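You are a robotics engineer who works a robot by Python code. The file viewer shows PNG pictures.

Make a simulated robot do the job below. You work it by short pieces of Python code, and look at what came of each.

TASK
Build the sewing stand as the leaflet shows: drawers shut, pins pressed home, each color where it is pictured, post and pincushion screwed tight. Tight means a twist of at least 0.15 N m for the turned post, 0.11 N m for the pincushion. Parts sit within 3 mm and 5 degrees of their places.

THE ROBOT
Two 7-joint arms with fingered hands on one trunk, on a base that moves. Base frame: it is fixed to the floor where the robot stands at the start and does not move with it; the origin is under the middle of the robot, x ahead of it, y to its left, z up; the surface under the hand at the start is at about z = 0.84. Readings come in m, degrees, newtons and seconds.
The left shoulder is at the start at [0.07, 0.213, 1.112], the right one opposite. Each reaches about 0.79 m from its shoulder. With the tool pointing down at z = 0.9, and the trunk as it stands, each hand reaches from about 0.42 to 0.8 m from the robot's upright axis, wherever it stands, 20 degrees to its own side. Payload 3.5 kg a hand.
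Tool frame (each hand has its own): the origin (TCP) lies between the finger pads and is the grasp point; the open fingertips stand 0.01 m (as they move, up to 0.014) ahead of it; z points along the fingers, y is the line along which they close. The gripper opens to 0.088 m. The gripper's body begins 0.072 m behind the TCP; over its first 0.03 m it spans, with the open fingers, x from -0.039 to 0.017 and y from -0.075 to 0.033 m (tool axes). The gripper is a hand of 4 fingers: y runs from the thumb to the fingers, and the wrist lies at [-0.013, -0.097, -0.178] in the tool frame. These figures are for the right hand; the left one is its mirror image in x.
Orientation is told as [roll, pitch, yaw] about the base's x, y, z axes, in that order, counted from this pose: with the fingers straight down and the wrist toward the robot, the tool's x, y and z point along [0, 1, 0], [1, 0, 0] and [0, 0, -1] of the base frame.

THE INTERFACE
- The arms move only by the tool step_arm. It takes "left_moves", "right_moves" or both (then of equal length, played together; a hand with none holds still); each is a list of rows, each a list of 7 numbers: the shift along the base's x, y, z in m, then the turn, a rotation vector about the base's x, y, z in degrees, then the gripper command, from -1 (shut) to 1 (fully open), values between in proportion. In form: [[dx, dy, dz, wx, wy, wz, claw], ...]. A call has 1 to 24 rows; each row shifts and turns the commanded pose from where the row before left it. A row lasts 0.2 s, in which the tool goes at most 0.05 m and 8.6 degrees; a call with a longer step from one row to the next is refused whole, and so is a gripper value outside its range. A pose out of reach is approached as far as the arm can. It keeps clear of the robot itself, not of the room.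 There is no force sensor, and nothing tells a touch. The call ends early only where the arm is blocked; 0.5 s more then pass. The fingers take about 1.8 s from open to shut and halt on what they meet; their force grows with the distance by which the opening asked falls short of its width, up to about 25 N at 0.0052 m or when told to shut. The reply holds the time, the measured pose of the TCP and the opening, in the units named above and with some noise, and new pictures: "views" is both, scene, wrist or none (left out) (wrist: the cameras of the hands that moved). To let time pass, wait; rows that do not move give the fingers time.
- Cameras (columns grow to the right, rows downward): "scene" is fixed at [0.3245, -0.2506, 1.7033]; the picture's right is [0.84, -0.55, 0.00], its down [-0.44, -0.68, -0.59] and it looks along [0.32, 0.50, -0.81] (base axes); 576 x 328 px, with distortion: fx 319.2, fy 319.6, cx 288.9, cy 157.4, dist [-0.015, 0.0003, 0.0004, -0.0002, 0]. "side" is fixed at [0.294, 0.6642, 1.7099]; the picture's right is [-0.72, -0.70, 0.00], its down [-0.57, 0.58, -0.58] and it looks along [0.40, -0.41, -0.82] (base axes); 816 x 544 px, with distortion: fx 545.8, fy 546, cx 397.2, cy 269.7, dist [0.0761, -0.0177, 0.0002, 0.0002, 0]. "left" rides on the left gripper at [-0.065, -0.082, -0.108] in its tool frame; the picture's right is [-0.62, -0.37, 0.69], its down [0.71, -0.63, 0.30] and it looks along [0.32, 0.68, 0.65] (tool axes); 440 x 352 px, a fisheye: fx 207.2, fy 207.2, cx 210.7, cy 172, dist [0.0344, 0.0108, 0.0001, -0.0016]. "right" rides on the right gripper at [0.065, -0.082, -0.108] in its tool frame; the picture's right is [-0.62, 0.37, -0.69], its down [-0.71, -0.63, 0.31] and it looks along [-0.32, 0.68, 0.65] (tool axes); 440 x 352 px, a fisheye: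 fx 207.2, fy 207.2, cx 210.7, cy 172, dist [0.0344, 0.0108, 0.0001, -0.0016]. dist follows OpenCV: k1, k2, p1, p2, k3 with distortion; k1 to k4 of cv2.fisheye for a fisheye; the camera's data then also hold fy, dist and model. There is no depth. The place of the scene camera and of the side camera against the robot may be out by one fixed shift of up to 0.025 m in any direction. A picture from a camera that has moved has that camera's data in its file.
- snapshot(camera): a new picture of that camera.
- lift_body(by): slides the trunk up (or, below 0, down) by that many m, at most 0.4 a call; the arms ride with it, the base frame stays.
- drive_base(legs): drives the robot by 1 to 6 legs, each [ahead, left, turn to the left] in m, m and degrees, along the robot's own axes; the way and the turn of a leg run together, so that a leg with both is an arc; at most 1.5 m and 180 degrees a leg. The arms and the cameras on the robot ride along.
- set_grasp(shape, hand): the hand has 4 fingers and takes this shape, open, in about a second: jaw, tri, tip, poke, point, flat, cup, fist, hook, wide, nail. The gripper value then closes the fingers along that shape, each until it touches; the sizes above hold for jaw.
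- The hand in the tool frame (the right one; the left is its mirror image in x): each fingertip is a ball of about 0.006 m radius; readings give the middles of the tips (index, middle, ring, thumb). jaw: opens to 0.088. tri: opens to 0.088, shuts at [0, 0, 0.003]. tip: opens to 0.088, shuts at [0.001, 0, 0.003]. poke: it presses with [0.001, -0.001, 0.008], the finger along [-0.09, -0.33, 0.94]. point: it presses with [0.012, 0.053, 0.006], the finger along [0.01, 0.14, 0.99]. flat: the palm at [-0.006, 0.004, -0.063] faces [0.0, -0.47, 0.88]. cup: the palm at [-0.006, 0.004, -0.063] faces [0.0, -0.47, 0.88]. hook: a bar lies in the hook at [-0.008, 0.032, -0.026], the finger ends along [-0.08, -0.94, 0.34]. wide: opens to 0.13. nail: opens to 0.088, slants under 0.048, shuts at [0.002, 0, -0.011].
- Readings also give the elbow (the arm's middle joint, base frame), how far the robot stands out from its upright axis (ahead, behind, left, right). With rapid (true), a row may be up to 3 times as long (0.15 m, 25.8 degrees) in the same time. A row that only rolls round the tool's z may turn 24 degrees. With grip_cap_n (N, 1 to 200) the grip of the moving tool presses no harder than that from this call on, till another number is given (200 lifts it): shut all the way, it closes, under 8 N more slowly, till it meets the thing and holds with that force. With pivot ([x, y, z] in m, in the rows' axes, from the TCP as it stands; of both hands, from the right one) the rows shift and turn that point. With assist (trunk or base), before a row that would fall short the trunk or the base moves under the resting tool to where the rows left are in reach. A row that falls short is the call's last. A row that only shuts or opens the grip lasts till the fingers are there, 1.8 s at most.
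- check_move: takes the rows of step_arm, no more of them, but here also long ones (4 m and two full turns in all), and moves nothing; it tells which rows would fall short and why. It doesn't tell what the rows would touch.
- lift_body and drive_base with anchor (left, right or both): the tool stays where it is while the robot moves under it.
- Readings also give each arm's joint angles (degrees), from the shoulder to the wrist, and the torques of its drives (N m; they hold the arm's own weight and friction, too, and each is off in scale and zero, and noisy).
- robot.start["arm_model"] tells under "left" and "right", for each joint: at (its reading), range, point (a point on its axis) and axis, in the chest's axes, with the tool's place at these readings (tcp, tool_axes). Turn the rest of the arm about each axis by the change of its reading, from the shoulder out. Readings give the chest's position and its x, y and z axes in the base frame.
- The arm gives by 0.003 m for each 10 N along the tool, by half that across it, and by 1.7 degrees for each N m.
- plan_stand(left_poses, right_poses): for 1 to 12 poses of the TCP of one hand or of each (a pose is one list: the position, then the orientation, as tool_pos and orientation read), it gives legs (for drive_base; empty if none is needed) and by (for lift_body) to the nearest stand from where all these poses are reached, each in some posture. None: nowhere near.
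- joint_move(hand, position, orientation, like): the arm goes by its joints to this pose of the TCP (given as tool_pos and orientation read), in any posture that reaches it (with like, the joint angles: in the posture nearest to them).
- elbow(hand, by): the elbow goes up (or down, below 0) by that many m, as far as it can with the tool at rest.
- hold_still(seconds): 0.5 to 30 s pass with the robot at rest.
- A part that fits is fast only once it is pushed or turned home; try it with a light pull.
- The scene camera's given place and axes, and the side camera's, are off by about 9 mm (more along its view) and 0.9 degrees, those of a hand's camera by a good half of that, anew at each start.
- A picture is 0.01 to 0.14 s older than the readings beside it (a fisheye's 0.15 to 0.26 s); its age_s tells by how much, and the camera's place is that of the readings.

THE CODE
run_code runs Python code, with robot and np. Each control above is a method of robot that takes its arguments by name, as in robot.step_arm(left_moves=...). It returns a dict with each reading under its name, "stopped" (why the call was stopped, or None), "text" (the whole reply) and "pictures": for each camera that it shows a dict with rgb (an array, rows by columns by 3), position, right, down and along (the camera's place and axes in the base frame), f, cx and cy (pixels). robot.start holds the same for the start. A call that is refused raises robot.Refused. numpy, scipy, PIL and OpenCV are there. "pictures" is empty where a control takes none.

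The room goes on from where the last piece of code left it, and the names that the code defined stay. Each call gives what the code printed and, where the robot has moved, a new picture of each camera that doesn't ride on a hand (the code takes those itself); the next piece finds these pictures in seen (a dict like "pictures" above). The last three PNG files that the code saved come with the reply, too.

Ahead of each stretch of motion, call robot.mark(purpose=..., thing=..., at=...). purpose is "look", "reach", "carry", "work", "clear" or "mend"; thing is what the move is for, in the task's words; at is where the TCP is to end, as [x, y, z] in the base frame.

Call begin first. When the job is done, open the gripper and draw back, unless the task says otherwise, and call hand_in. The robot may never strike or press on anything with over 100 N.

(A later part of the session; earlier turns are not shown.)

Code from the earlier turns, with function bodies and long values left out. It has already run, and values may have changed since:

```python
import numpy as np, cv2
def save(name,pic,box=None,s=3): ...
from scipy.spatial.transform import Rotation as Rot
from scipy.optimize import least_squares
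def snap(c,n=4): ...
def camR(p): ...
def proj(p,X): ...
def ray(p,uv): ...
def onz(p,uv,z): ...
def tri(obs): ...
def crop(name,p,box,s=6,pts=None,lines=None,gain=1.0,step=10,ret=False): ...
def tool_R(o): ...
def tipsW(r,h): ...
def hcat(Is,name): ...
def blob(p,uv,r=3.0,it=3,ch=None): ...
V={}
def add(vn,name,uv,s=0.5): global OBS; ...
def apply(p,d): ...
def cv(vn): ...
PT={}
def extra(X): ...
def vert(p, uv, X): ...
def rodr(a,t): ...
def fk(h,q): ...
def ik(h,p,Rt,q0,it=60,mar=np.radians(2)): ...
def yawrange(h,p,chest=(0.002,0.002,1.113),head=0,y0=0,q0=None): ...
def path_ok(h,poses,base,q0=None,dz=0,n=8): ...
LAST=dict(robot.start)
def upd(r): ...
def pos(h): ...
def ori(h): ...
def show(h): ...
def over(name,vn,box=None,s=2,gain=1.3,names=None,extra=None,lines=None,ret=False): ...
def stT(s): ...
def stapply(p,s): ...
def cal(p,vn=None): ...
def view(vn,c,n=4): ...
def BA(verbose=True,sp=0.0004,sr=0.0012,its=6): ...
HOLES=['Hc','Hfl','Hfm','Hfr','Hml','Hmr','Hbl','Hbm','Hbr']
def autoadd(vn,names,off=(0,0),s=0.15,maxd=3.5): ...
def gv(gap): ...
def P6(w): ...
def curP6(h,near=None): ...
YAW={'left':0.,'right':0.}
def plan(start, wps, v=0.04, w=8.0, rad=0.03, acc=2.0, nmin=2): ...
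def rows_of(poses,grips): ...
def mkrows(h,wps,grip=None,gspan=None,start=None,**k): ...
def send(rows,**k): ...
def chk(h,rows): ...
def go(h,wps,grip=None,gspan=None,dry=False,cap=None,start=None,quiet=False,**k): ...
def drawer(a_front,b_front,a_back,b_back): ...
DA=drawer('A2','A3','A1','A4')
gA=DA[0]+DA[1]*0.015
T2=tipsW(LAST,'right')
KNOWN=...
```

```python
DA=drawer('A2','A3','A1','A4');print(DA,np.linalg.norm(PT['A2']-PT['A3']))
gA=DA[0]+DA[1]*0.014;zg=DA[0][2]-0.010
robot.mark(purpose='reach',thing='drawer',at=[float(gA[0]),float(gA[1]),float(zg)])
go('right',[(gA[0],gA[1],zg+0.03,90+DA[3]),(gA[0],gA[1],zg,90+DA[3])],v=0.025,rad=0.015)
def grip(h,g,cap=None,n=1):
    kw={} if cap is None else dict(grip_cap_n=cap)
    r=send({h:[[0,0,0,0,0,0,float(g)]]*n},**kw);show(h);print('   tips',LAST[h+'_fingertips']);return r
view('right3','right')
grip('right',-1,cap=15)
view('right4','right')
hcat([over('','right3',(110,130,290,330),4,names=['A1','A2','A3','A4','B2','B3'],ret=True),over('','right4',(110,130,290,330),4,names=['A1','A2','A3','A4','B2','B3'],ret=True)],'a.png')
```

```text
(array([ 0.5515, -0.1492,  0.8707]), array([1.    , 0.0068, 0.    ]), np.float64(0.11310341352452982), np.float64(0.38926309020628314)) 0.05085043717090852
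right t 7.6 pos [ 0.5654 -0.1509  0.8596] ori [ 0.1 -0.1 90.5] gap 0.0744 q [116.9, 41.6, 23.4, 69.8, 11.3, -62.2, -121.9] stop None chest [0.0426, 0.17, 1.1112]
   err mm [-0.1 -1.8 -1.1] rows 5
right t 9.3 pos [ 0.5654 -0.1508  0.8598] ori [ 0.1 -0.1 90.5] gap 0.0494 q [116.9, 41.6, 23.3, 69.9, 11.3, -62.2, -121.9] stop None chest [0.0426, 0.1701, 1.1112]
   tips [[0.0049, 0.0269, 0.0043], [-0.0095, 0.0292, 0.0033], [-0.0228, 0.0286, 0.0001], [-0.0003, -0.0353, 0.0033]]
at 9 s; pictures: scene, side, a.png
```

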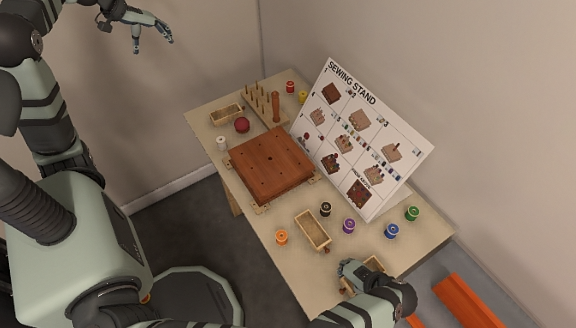

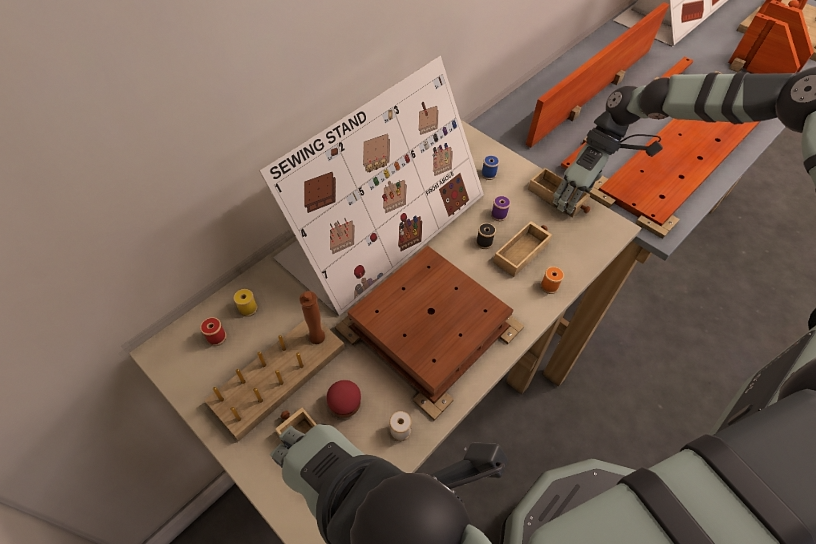

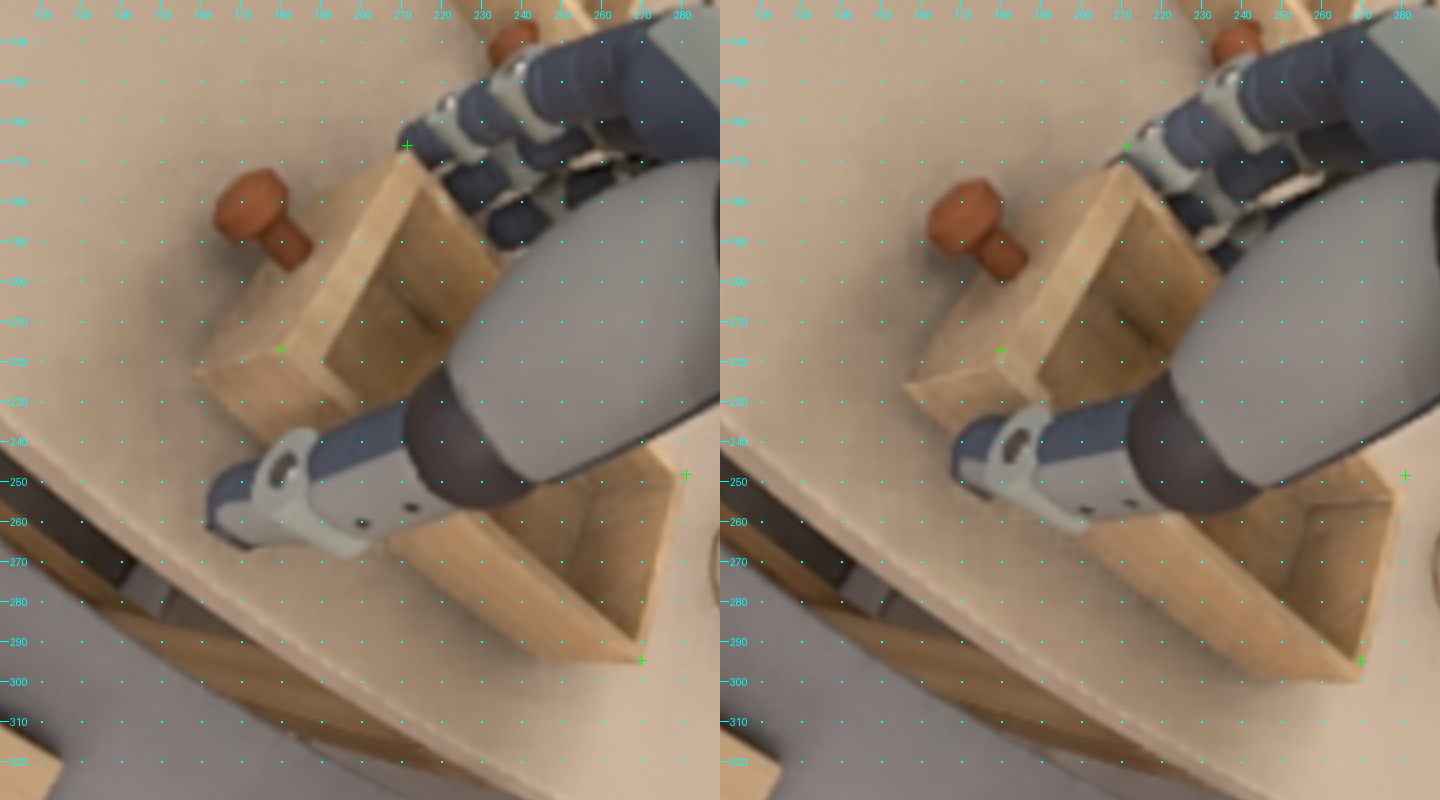

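```python
for n,uv in [('A3',(211.2,167.3)),('A2',(180.6,217.3)),('A1',(269.8,294.6)),('A4',(280.2,248.5))]: add('right3',n,uv,.7)
pre=[0.368,0.214,0.880]
wps=[(0.5654,-0.1509,0.915,90),(0.385,-0.02,0.92,90),(0.368,0.15,0.895,90),(*pre,90)]
go('right',wps,dry=True,rad=[0.03,0.08,0.04])
robot.mark(purpose='carry',thing='drawer',at=pre)
go('right',wps,rad=[0.03,0.08,0.04])
view('right5','right');view('side5','side');view('scene5','scene')
over('a.png','right5',s=3,names=HOLES+['Cfl','Cfr','Cbl','Cbr','Swhite','Pt'])
```

```text
15 every row is in reach
right fingertips at the last pose, as now bent (base frame): [[0.363, 0.242, 0.877], [0.377, 0.244, 0.878], [0.391, 0.243, 0.881], [0.368, 0.18, 0.878]]
right t 13.6 pos [0.3695 0.2134 0.8804] ori [ 0.1  0.3 89.9] gap 0.0437 q [123.3, 15.8, 50.6, 126.3, 13.0, -0.7, -73.4] stop None chest [0.0418, 0.1717, 1.1111]
   err mm [ 1.5 -0.6  0.4] rows 15
at 14 s; pictures: scene, side, a.png
```

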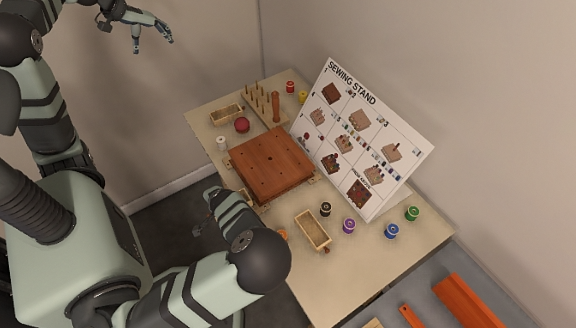

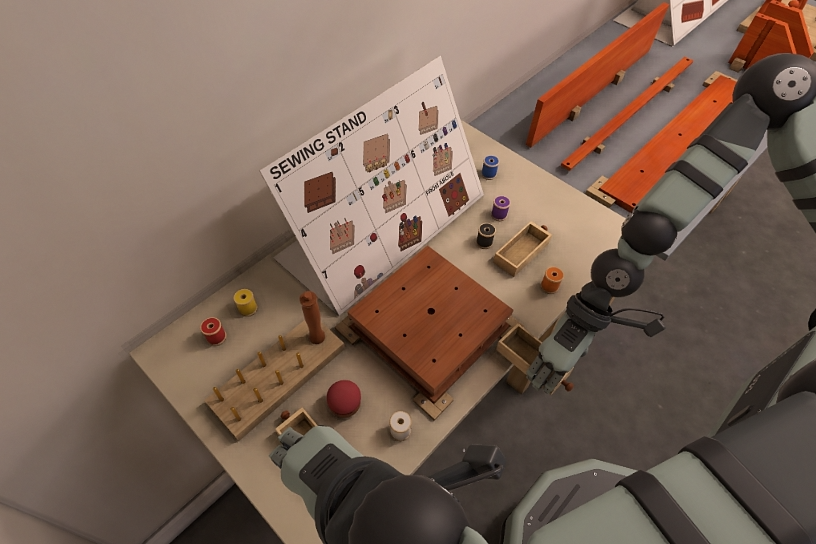

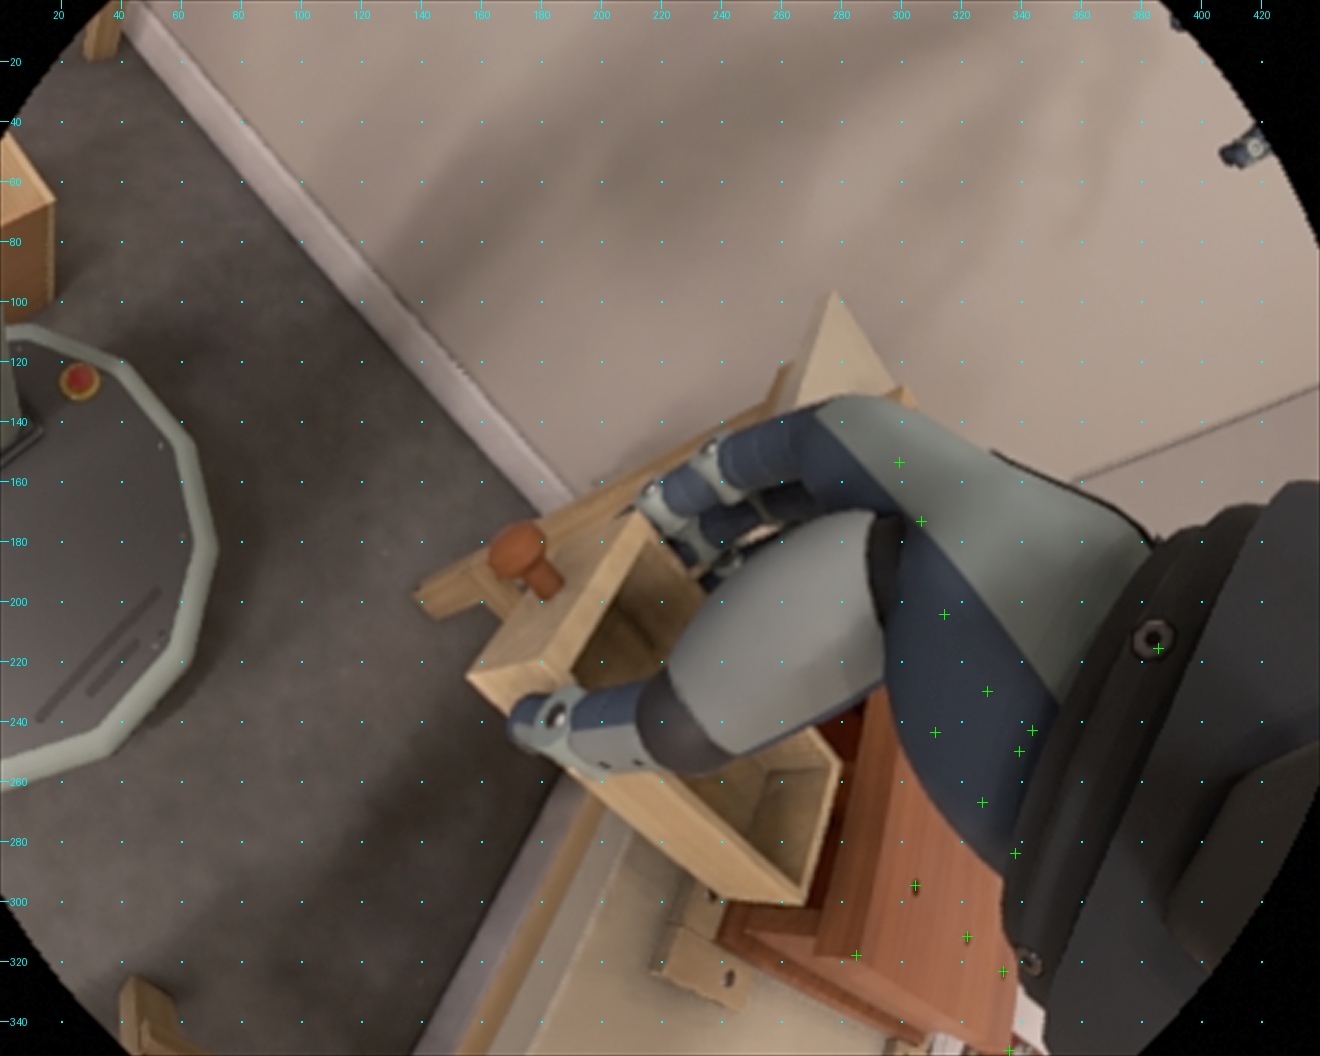

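```python
print(LAST['right_fingertips'])
over('a.png','right5',(205,220,345,350),9,names=[],gain=1.7)
over('b.png','right5',(145,155,245,260),9,names=[],gain=1.5)
hcat([over('','side5',(485,305,585,405),8,names=[],gain=1.7,ret=True),over('','left1',(365,45,440,150),8,names=[],gain=1.9,ret=True)],'c.png')
```

```text
[[0.0051, 0.0267, 0.0031], [-0.0099, 0.0265, 0.0027], [-0.024, 0.0267, 0.0], [0.0003, -0.0314, 0.0027]]
at 14 s; pictures: a.png, b.png, c.png
```

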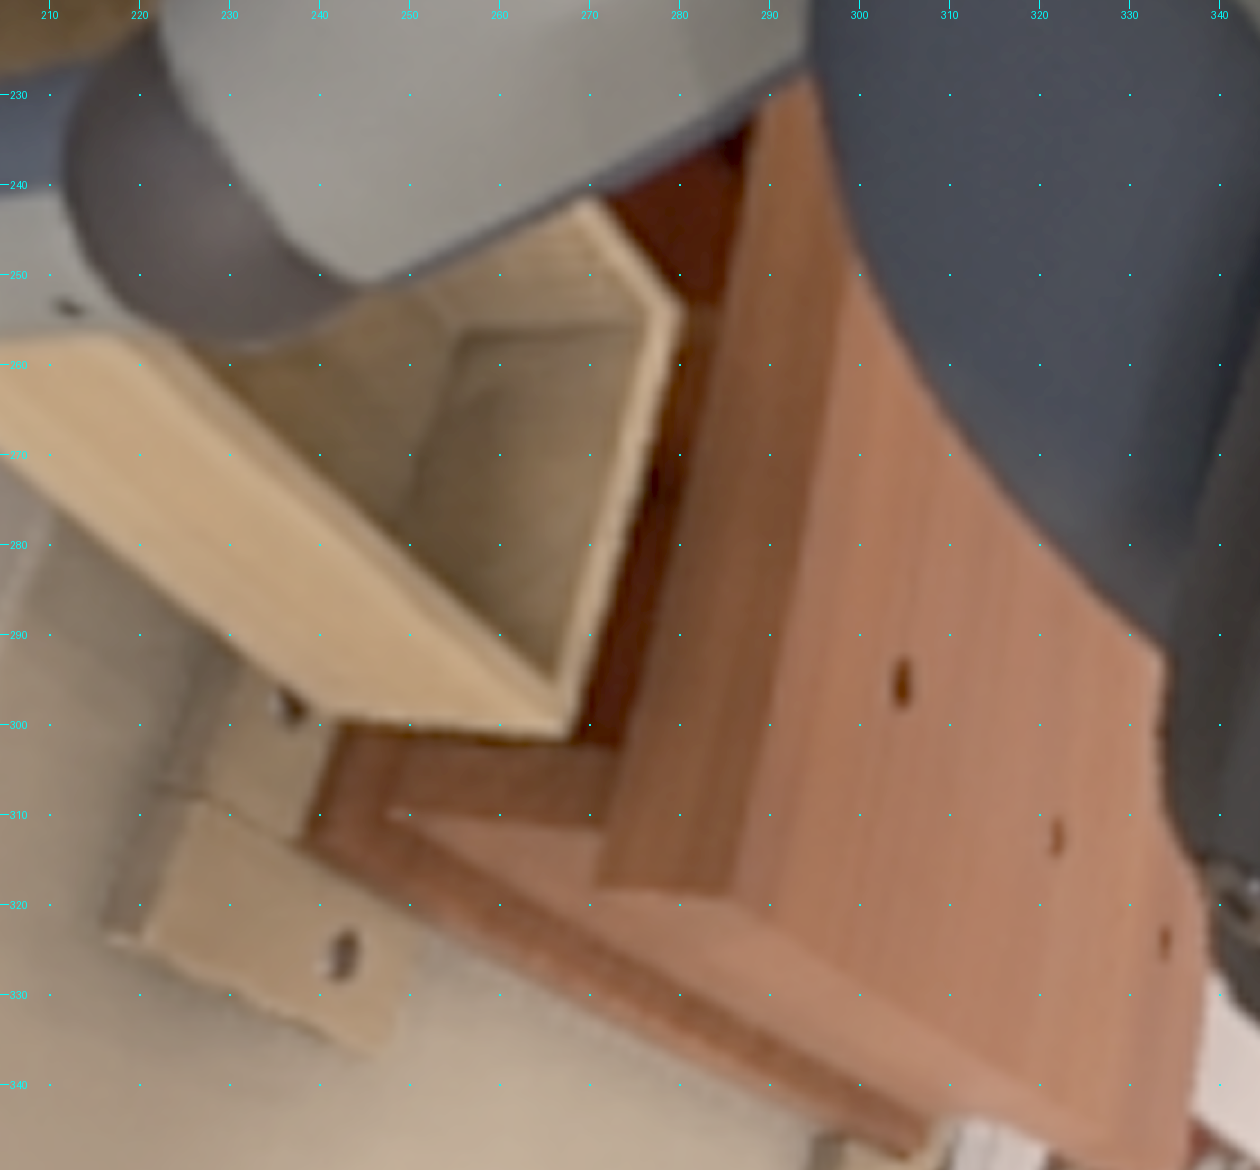

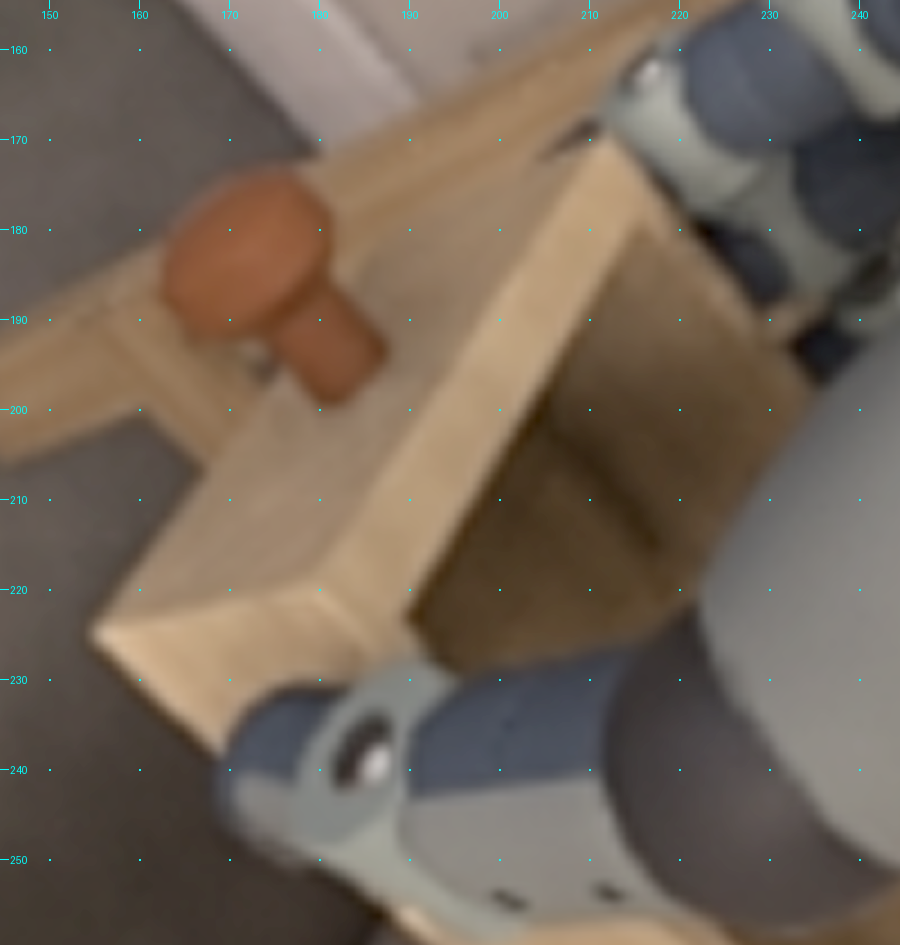

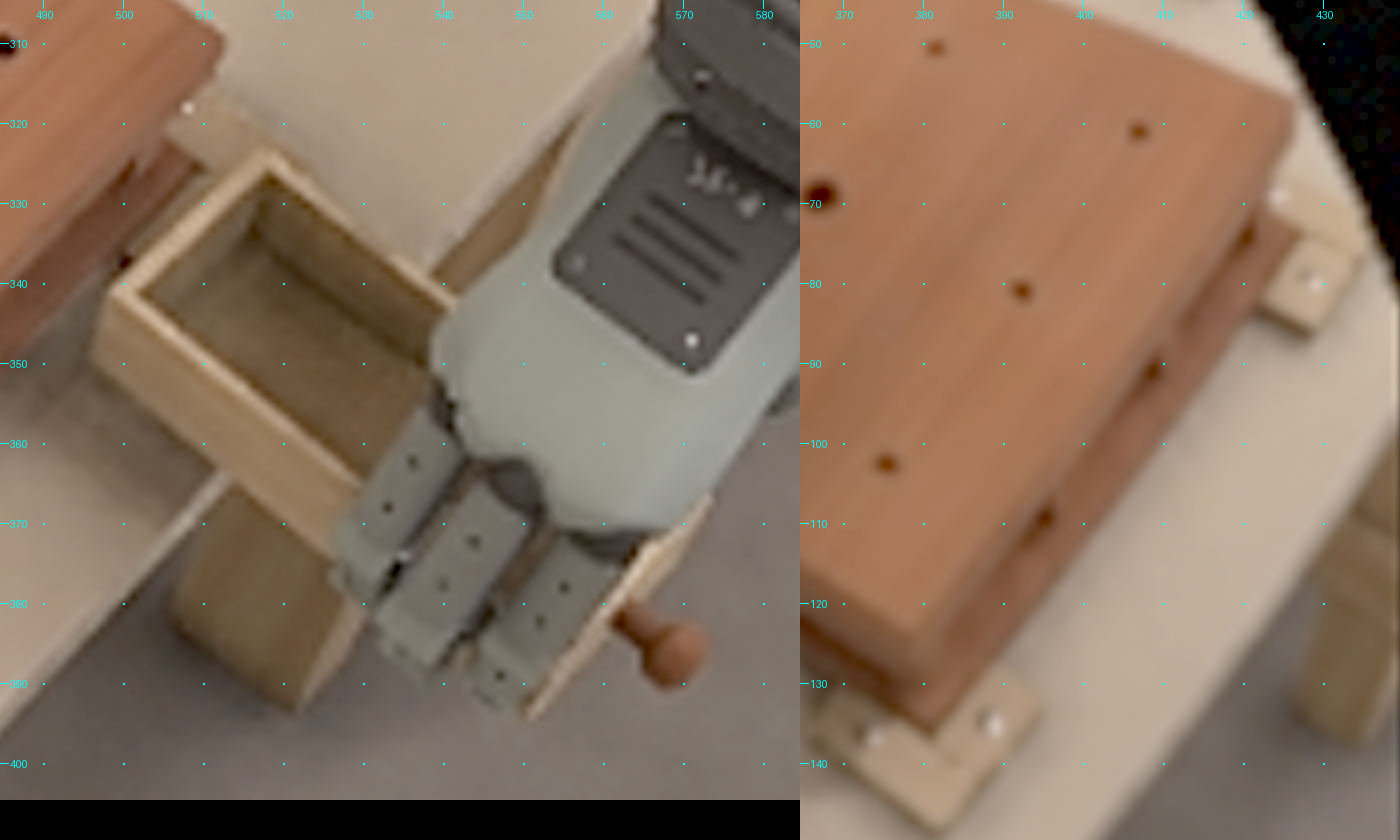

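```python
autoadd('right5',['Hfr','Hmr'])
add('right5','Hbr',(333.9,324.3),.25);add('right5','Cfr',(285.6,319),.5)
for n,uv in [('sc1',(242.5,325.6)),('sc2',(236.7,298.3))]: add('right5',n,uv,.5)
add('right0','sc2',(35.7,163.8),.4);add('right0','sc1',(51.7,164.6),.4);add('left0','sc2',(375,122.7),.4);add('side0','sc2',(509,333.6),.4);add('left1','sc2',(428.2,79.4),.4)
BA()
R5=cv('right5')
def onplane(p,uv,ax,val):
    v=ray(p,uv);return p['position']+v*(val-p['position'][ax])/v[ax]
C=PT['Cfr'];print('Cfr',C,C-PT['Hc'],PT['Cbl']-PT['Hc'],PT['Cfl']-PT['Hc'],PT['Cbr']-PT['Hc'],'screw',PT['sc1'],PT['sc2'])
print('Cfr ray on top',onz(R5,(285.6,319),PT['Hc'][2])-PT['Hc'])
C=onz(R5,(285.6,319),PT['Hc'][2])
print('slab bottom',vert(R5,(270.6,318),C),'plate top',vert(R5,(241.5,313.8),C),'plate at cleat',vert(R5,(238.2,312.6),C))
for zp in(0.849,0.850,0.851,0.852):
    print(zp,'carcass corner',onz(R5,(247.7,310),zp)-PT['Hc'],'wall inner',onz(R5,(249.7,301.2),zp)-PT['Hc'])
def boxfit(obs,x0,L_=0.1135,W_=0.051,H_=0.028,free=True):
    # box frame: origin = middle of the front top edge; x toward the back; obs=(cam,(i,j,k),uv,sigma), i 0 front/1 back, j +-1 left/right, k 0 top/1 bottom
    def pts(x,ijk):
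        Lx,Wx,Hx=x[6:9]
        return x[:3]+Rot.from_euler('xyz',x[3:6],degrees=True).apply([ijk[0]*Lx,ijk[1]*Wx/2,-ijk[2]*Hx])
    def f(x):
        r=[(proj(p,pts(x,ijk))[0]-uv)/s for p,ijk,uv,s in obs]
        return np.r_[np.concatenate(r),(x[6:9]-[L_,W_,H_])/([.0004,.0004,.002] if free else 1e-5)]
    s=least_squares(f,np.r_[x0,L_,W_,H_],x_scale=[.001]*3+[1]*3+[.001]*3)
    sd=np.sqrt(np.diag(np.linalg.inv(s.jac.T@s.jac)))
    print('box',s.x,'\n sd',sd,'\n res',s.fun.round(1))
    for ijk in[(1,1,0),(1,-1,0),(1,1,1),(1,-1,1)]: print('  back',ijk,pts(s.x,ijk),pts(s.x,ijk)-PT['Hc'])
    return s.x
S5=cv('side5')
bx=boxfit([(R5,(0,1,0),(211.8,169.4),.6),(R5,(0,-1,0),(179.8,220),.5),(R5,(0,-1,1),(154.5,224.8),.4),(R5,(1,-1,0),(268,301.7),.4),(R5,(1,1,0),(280.6,254),.4),(R5,(1,-1,1),(239.7,299),.7),
 (S5,(1,1,0),(498,340.6),.5),(S5,(1,-1,0),(517.8,322.8),.5),(S5,(0,1,0),(551,394.6),.6),(S5,(1,1,1),(496,349.2),.6)],[0.355,0.21,0.89,0,0,0])
```

```text
right5 {'Hfr': ([-0.1, 0.7], True), 'Hmr': ([-0.3, 0.8], True)}
rms 0.55 Hc [0.5851 0.275  0.9012] sd mm [0.59 0.46 0.66] pitch [0.0659 0.     0.    ]
scene [-7.  -0.5 -8.9] [-0.19 -0.06 -0.08] sd [2.5 2.3 1.3] [0.13 0.15 0.1 ]
side [0.7 5.7 0.5] [ 0.18  0.3  -0.24] sd [1.9 1.9 1.4] [0.11 0.11 0.1 ]
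left [-2.1 -4.  -2.9] [ 0.07  0.49 -0.23] sd [0.7 0.7 0.9] [0.12 0.11 0.08]
right [ 4.2  4.7 -2.5] [ 0.4  -0.31  0.09] sd [0.5 0.5 0.6] [0.08 0.08 0.07]
stands {0: array([-0.001 , -0.0012,  0.0008])}
  vd right1 [-0.13 -0.26 -0.25] [ 0.07 -0.05 -0.03]
  vd right2 [-0.29  0.35  0.27] [-0.03 -0.02  0.08]
  vd right3 [ 0.05 -0.08 -0.14] [ 0.    0.01 -0.  ]
  vd right5 [-0.03 -0.21  0.09] [ 0.03  0.01 -0.04]
Cfr [0.4864 0.1741 0.9013] [-0.0987 -0.1009  0.0001] [0.1004 0.1018 0.0001] [-0.0973  0.1004  0.    ] [ 0.1004 -0.1012 -0.0001] screw [0.498 0.164 0.849] [0.4739 0.1867 0.8489]
Cfr ray on top [-0.0979 -0.1007  0.    ]
slab bottom (np.float64(0.8857), np.float64(0.0004)) plate top (np.float64(0.8511), np.float64(0.0)) plate at cleat (np.float64(0.8466), np.float64(0.0007))
0.849 carcass corner [-0.0872 -0.0928 -0.0522] wall inner [-0.0887 -0.0828 -0.0522]
0.85 carcass corner [-0.0885 -0.0931 -0.0512] wall inner [-0.09   -0.0832 -0.0512]
0.851 carcass corner [-0.0898 -0.0935 -0.0502] wall inner [-0.0913 -0.0836 -0.0502]
0.852 carcass corner [-0.0912 -0.0938 -0.0492] wall inner [-0.0926 -0.0841 -0.0492]
box [ 0.3559  0.2156  0.8891 -1.1517 -0.5967 -3.1479  0.1129  0.0516  0.0309] 
 sd [0.0003 0.0004 0.0006 0.4605 0.3191 0.211  0.0003 0.0003 0.0006] 
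 res [-0.2  0.5 -2.  -3.6  0.1  0.7  0.  -0.3 -0.6 -0.1  1.   1.5 -1.6  1.2 -0.8  0.1  0.7 -9.4 -2.4  0.3 -1.4  1.5  1.4]
  back (1, 1, 0) [0.4701 0.2352 0.8897] [-0.1149 -0.0398 -0.0115]
  back (1, -1, 0) [0.4673 0.1837 0.8907] [-0.1178 -0.0913 -0.0105]
  back (1, 1, 1) [0.4704 0.2345 0.8588] [-0.1147 -0.0405 -0.0424]
  back (1, -1, 1) [0.4676 0.183  0.8599] [-0.1175 -0.092  -0.0413]
at 14 s; pictures: none, as the robot has not moved
```

```python
bx=boxfit([(R5,(0,1,0),(211.8,169.4),.6),(R5,(0,-1,0),(179.8,220),.5),(R5,(0,-1,1),(154.5,224.8),.4),(R5,(1,-1,0),(268,301.7),.4),(R5,(1,1,0),(280.6,254),.4),(R5,(1,-1,1),(239.7,299),.7),
 (S5,(1,1,0),(498,340.6),.5),(S5,(1,-1,0),(517.8,322.8),.5),(S5,(0,1,1),(551,394.6),.6),(S5,(1,1,1),(496,349.2),.6)],[0.355,0.21,0.89,0,0,0])
def standlines(ys,xf=-0.0905,zp=-0.050,zs=-0.0155):
    H=PT['Hc'];Ls=[]
    for y in ys: Ls.append([H+[xf,y,zs],H+[xf,y,zp],H+[xf+0.01,y,zp]])
    a,b=0.099,0.1008
    for z in(0,zs,zp): Ls.append([H+[a,-b,z],H+[-a,-b,z],H+[-a,b,z],H+[a,b,z]])
    return Ls
ys=[-0.0935,-0.0836,-0.0305,-0.0265,0.0265,0.0305,0.0836,0.0935]
over('a.png','left0',(300,95,385,195),12,names=[],gain=1.9,lines=standlines(ys))
over('b.png','right5',(205,220,345,350),8,names=[],gain=2.2,lines=standlines(ys))
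over('c.png','side1',(420,300,525,415),10,names=[],gain=1.9,lines=standlines(ys))
```

```text
box [ 0.3546  0.2124  0.8933 -0.1357  1.3201 -1.8434  0.1135  0.0506  0.03  ] 
 sd [0.0003 0.0004 0.0006 0.4648 0.2887 0.2021 0.0003 0.0003 0.0005] 
 res [ 1.3 -0.9 -0.6 -0.2 -0.3  0.7 -0.2  0.1 -0.5  0.4  1.4  0.4  0.7  0.8 -0.5  0.  -0.8  0.4 -0.1  0.5 -0.1 -1.   1. ]
  back (1, 1, 0) [0.4688 0.2341 0.8907] [-0.1163 -0.0409 -0.0105]
  back (1, -1, 0) [0.4671 0.1835 0.8908] [-0.1179 -0.0915 -0.0104]
  back (1, 1, 1) [0.4681 0.234  0.8607] [-0.117  -0.041  -0.0405]
  back (1, -1, 1) [0.4664 0.1834 0.8608] [-0.1186 -0.0916 -0.0404]
at 14 s; pictures: a.png, b.png, c.png
```

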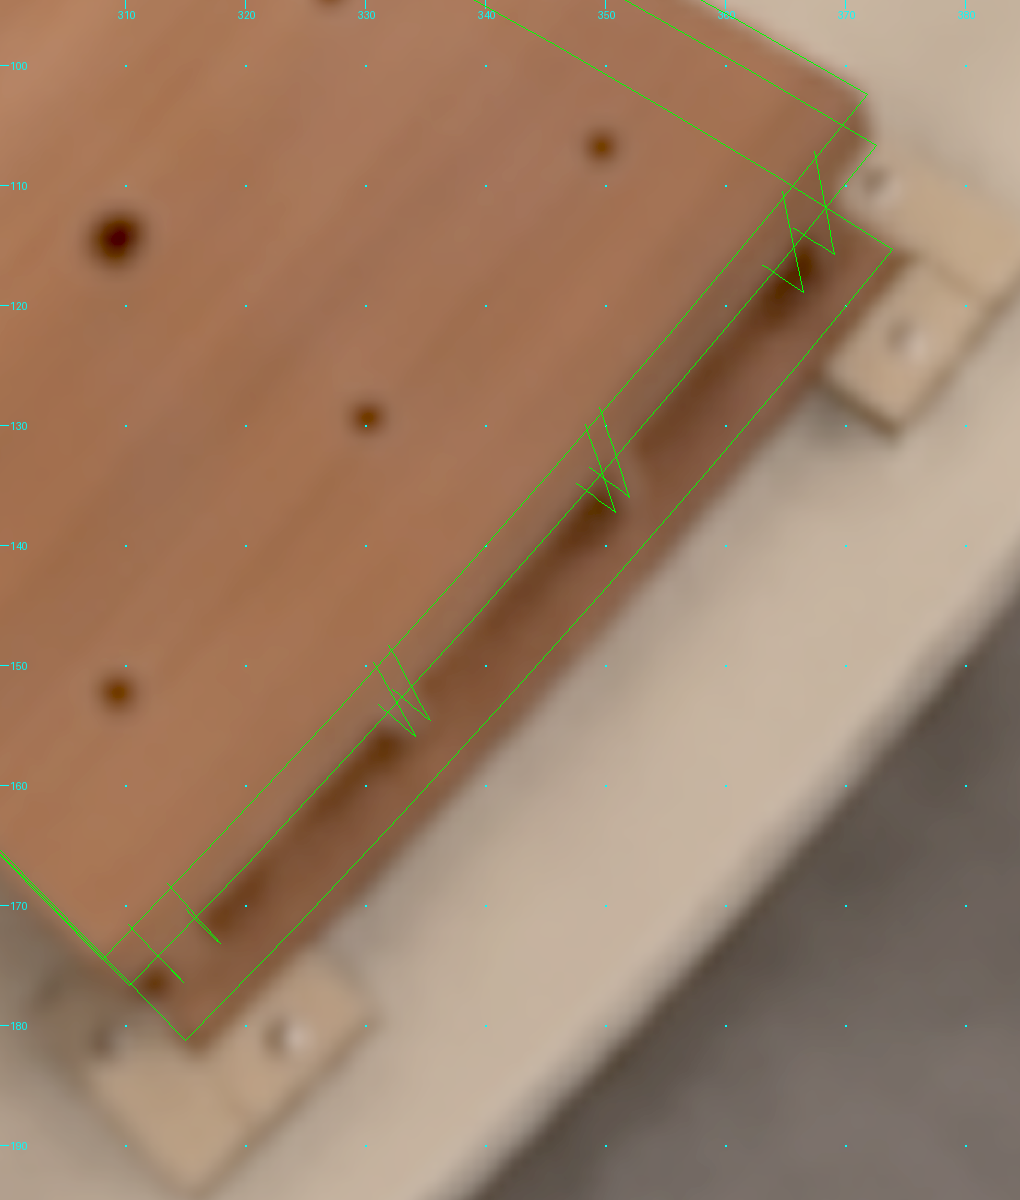

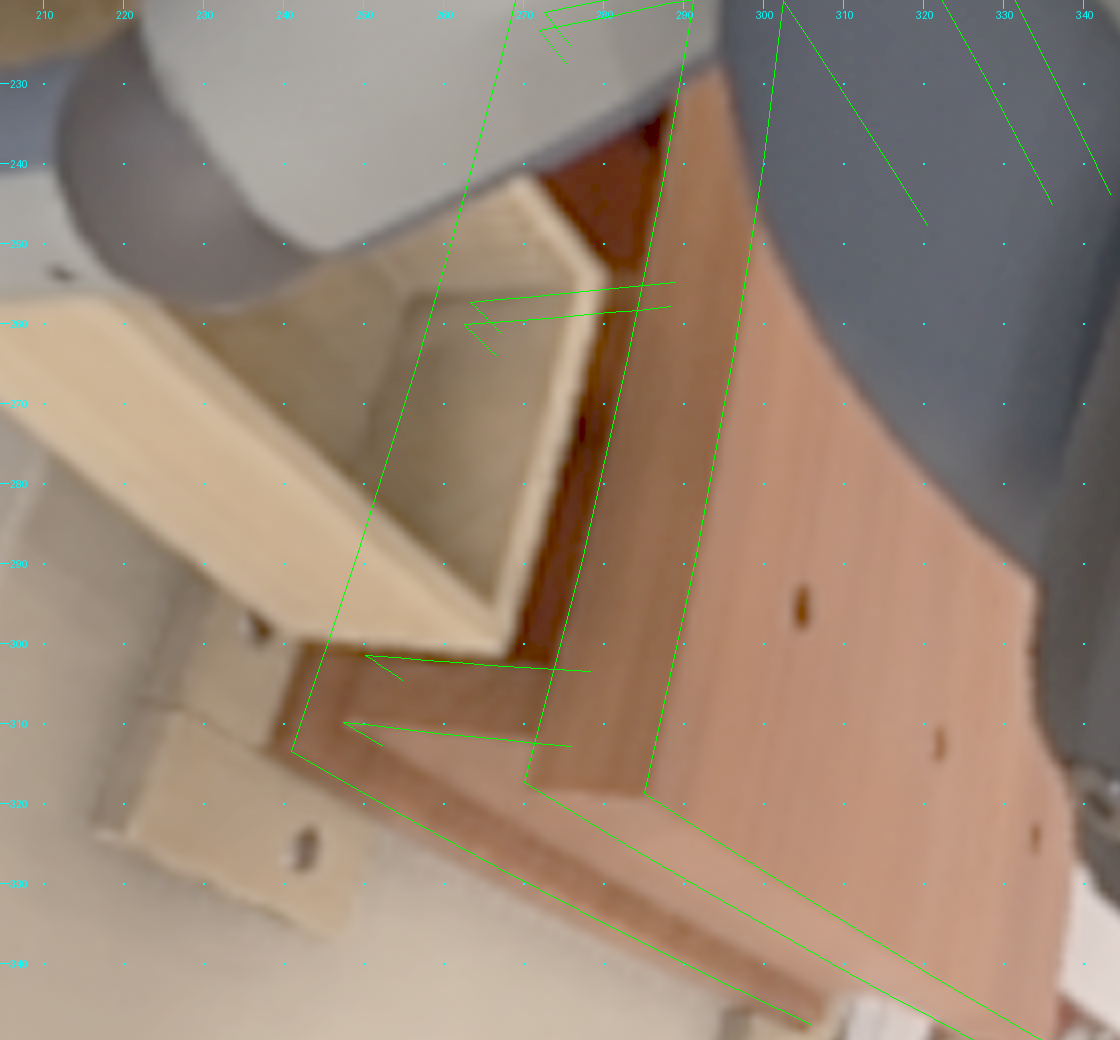

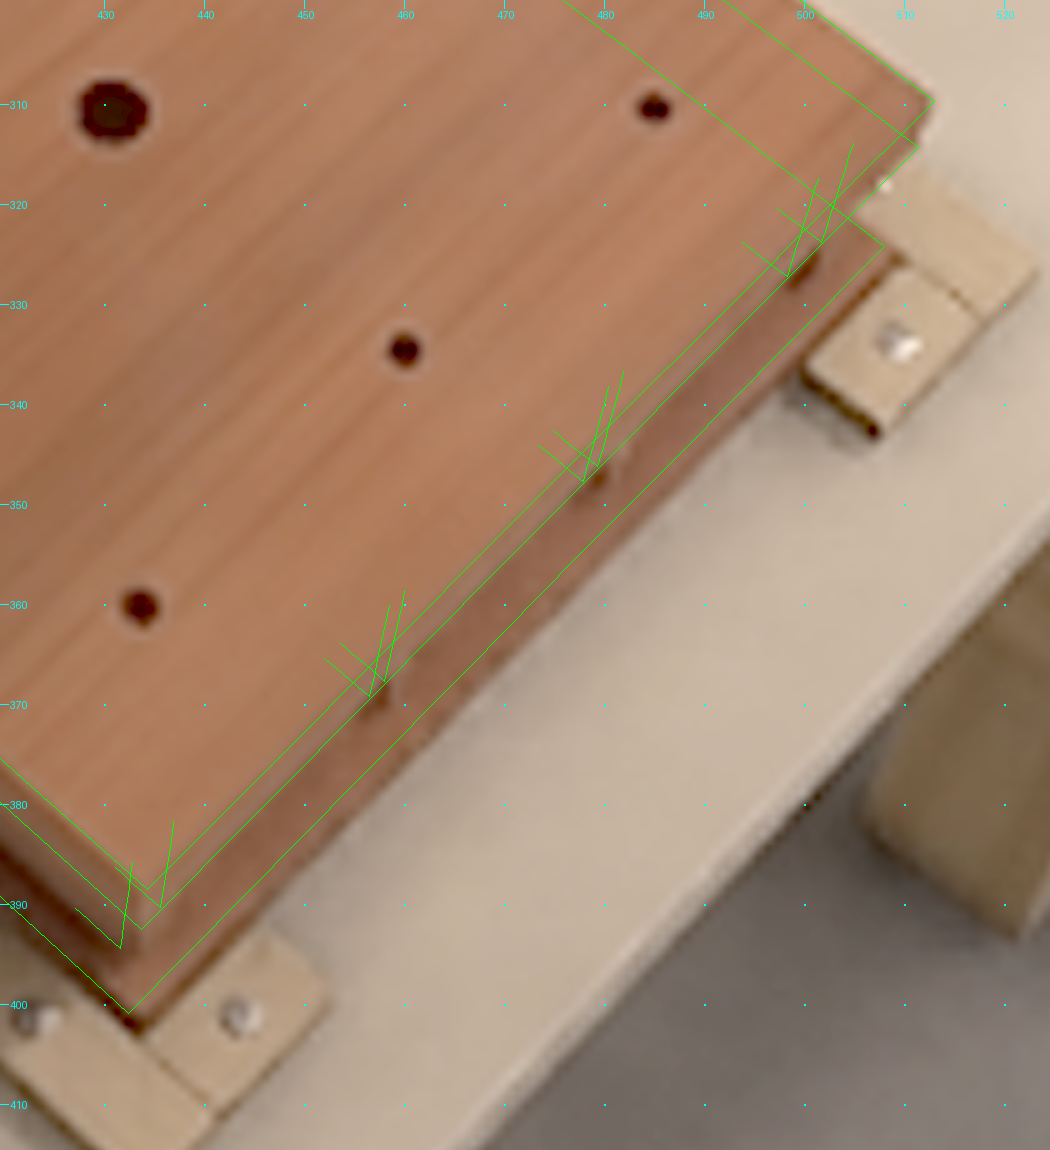

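```python
S1=cv('side1');L0=cv('left0');R2=cv('right2');H=PT['Hc']
for nm,ob in [('plate fr',[(R5,(241.5,313.8)),(S1,(509.5,325.3)),(L0,(375,116))]),('plate fr2',[(R5,(241.5,313.8)),(R2,(222.7,67.6))]),('wall in',[(R5,(249.7,301.2)),(S1,(501.2,326.5)),(L0,(368,118))]),
   ('slab b',[(R5,(270.6,318)),(R2,(234,61.5)),(S1,(511,314))]),('slab t',[(R5,(285.6,319)),(R2,(240,57)),(S1,(512.7,309.5))]),('plate fl',[(S1,(433.3,401.8)),(L0,(315.8,182)),(cv('left1'),(381.3,135.3))]),('carc fl',[(S1,(433.5,395.5)),(L0,(314,177.3))])]:
    X,e=tri(ob);print(nm,X-H,[x.tolist() for x in e])
for xf in(-0.090,-0.092,-0.094):
    print(xf,[ (onplane(R5,uv,0,H[0]+xf)-H).round(4).tolist() for uv in[(247.7,310),(249.7,301.2),(270.5,311.3),(272,302.3),(283,253.3),(282,259)]])
im=V['right5']['rgb'].astype(float).sum(2)
print(im[248:268,282].round());print(im[296:316,271].round())
```

```text
plate fr [-0.1021 -0.1006 -0.0482] [[-0.7, -1.2], [0.0, -0.5], [-0.1, -0.3]]
plate fr2 [-0.1003 -0.1009 -0.0458] [[2.0, -0.1], [-1.0, 0.1]]
wall in [-0.0943 -0.0857 -0.0465] [[0.8, 1.0], [-0.2, 0.4], [0.2, 0.3]]
slab b [-0.0965 -0.101  -0.0162] [[0.0, 0.2], [-0.5, -0.5], [-0.7, -0.4]]
slab t [-0.0967 -0.1007 -0.0005] [[0.1, 0.3], [-0.6, -0.6], [-0.9, -0.5]]
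plate fl [-0.1021  0.1005 -0.0483] [[0.7, -0.1], [-0.0, -0.2], [-0.5, 0.3]]
carc fl [-0.0963  0.0965 -0.0381] [[-0.1, -0.3], [0.1, 0.2]]
-0.09 [[-0.09, -0.0935, -0.0501], [-0.09, -0.0832, -0.0512], [-0.09, -0.0923, -0.0224], [-0.09, -0.0826, -0.0234], [-0.09, -0.0232, -0.024], [-0.09, -0.0308, -0.0238]]
-0.092 [[-0.092, -0.0941, -0.0486], [-0.092, -0.0839, -0.0497], [-0.092, -0.0928, -0.0211], [-0.092, -0.0832, -0.0222], [-0.092, -0.0245, -0.0228], [-0.092, -0.032, -0.0225]]
-0.094 [[-0.094, -0.0946, -0.0471], [-0.094, -0.0845, -0.0482], [-0.094, -0.0934, -0.0199], [-0.094, -0.0839, -0.021], [-0.094, -0.0258, -0.0215], [-0.094, -0.0332, -0.0213]]
[42. 42. 43. 45. 41. 48. 63. 73. 70. 67. 59. 57. 60. 56. 55. 55. 57. 62. 69. 73.]
[ 35.  36.  37.  40.  36.  37.  39.  73.  90.  87.  88.  87.  87.  90.  92.  98. 143. 182. 175. 163.]
at 14 s; pictures: none, as the robot has not moved
```

```python
def toolT(h): return tool_R(ori(h)),pos(h)
def held_to(h,bx,target):
    # TCP pose that brings the held body (pose bx, measured now) to target pose
    Rb=Rot.from_euler('xyz',bx[3:6],degrees=True).as_matrix();Rt=Rot.from_euler('xyz',target[3:6],degrees=True).as_matrix()
    D=Rt@Rb.T;R,p=toolT(h)
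    p2=np.array(target[:3])+D@(p-bx[:3]);R2_=D@R
    e=Rot.from_matrix(R2_@tool_R([0,0,0]).T).as_euler('xyz',degrees=True)
    e[2]+=360*np.round((YAW[h]-e[2])/360)
    return np.r_[p2,e]
tg=held_to('right',bx,[H[0]-0.104-0.1135,H[1]-0.058,H[2]-0.0172,0,0,0]);print(tg)
robot.mark(purpose='carry',thing='drawer',at=[float(x) for x in tg[:3]])
go('right',[tg],v=0.012,w=3)
view('right6','right');view('side6','side')
def boxlines(b):
    P=lambda i,j,k:b[:3]+Rot.from_euler('xyz',b[3:6],degrees=True).apply([i*b[6],j*b[7]/2,-k*b[8]])
    return [[P(0,1,k),P(1,1,k),P(1,-1,k),P(0,-1,k),P(0,1,k)] for k in(0,1)]+[[P(i,j,0),P(i,j,1)] for i in(0,1) for j in(1,-1)]
def carried(b,s0,s1,h):
    R0,p0=tool_R(s0[h+'_orientation']),np.array(s0[h+'_tool_pos']);R1,p1=tool_R(s1[h+'_orientation']),np.array(s1[h+'_tool_pos'])
    D=R1@R0.T
    return np.r_[p1+D@(b[:3]-p0),Rot.from_matrix(D@Rot.from_euler('xyz',b[3:6],degrees=True).as_matrix()).as_euler('xyz',degrees=True),b[6:]]
b6=carried(bx,V['right5']['state'],LAST,'right');print(b6,b6[:3]-H)
ys=[-0.094,-0.0842,-0.0318,-0.0262,0.0262,0.0318,0.0842,0.094]
over('a.png','right6',(205,220,345,350),8,names=['Hfr','Hmr','Hbr'],gain=2.0,lines=standlines(ys,-0.094,-0.0485,-0.016))
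over('b.png','right6',(205,220,345,350),8,names=[],gain=2.0)
over('c.png','side6',(465,300,565,400),10,names=[],gain=1.9,lines=boxlines(b6))
```

```text
[ 0.3827  0.2185  0.8714 -1.2236  0.2044 91.736 ]
right t 14.9 pos [0.3799 0.2199 0.8725] ori [-1.4  0.  91.7] gap 0.0435 q [121.5, 14.5, 49.7, 123.2, 12.1, -1.1, -77.0] stop None chest [0.0418, 0.1718, 1.1111]
   err mm [-2.8  1.4  1.1] rows 4
[ 0.3647  0.2184  0.885   0.2097 -0.1701 -0.036   0.1135  0.0506  0.03  ] [-0.2204 -0.0566 -0.0162]
at 15 s; pictures: scene, side, a.png, b.png, c.png
```

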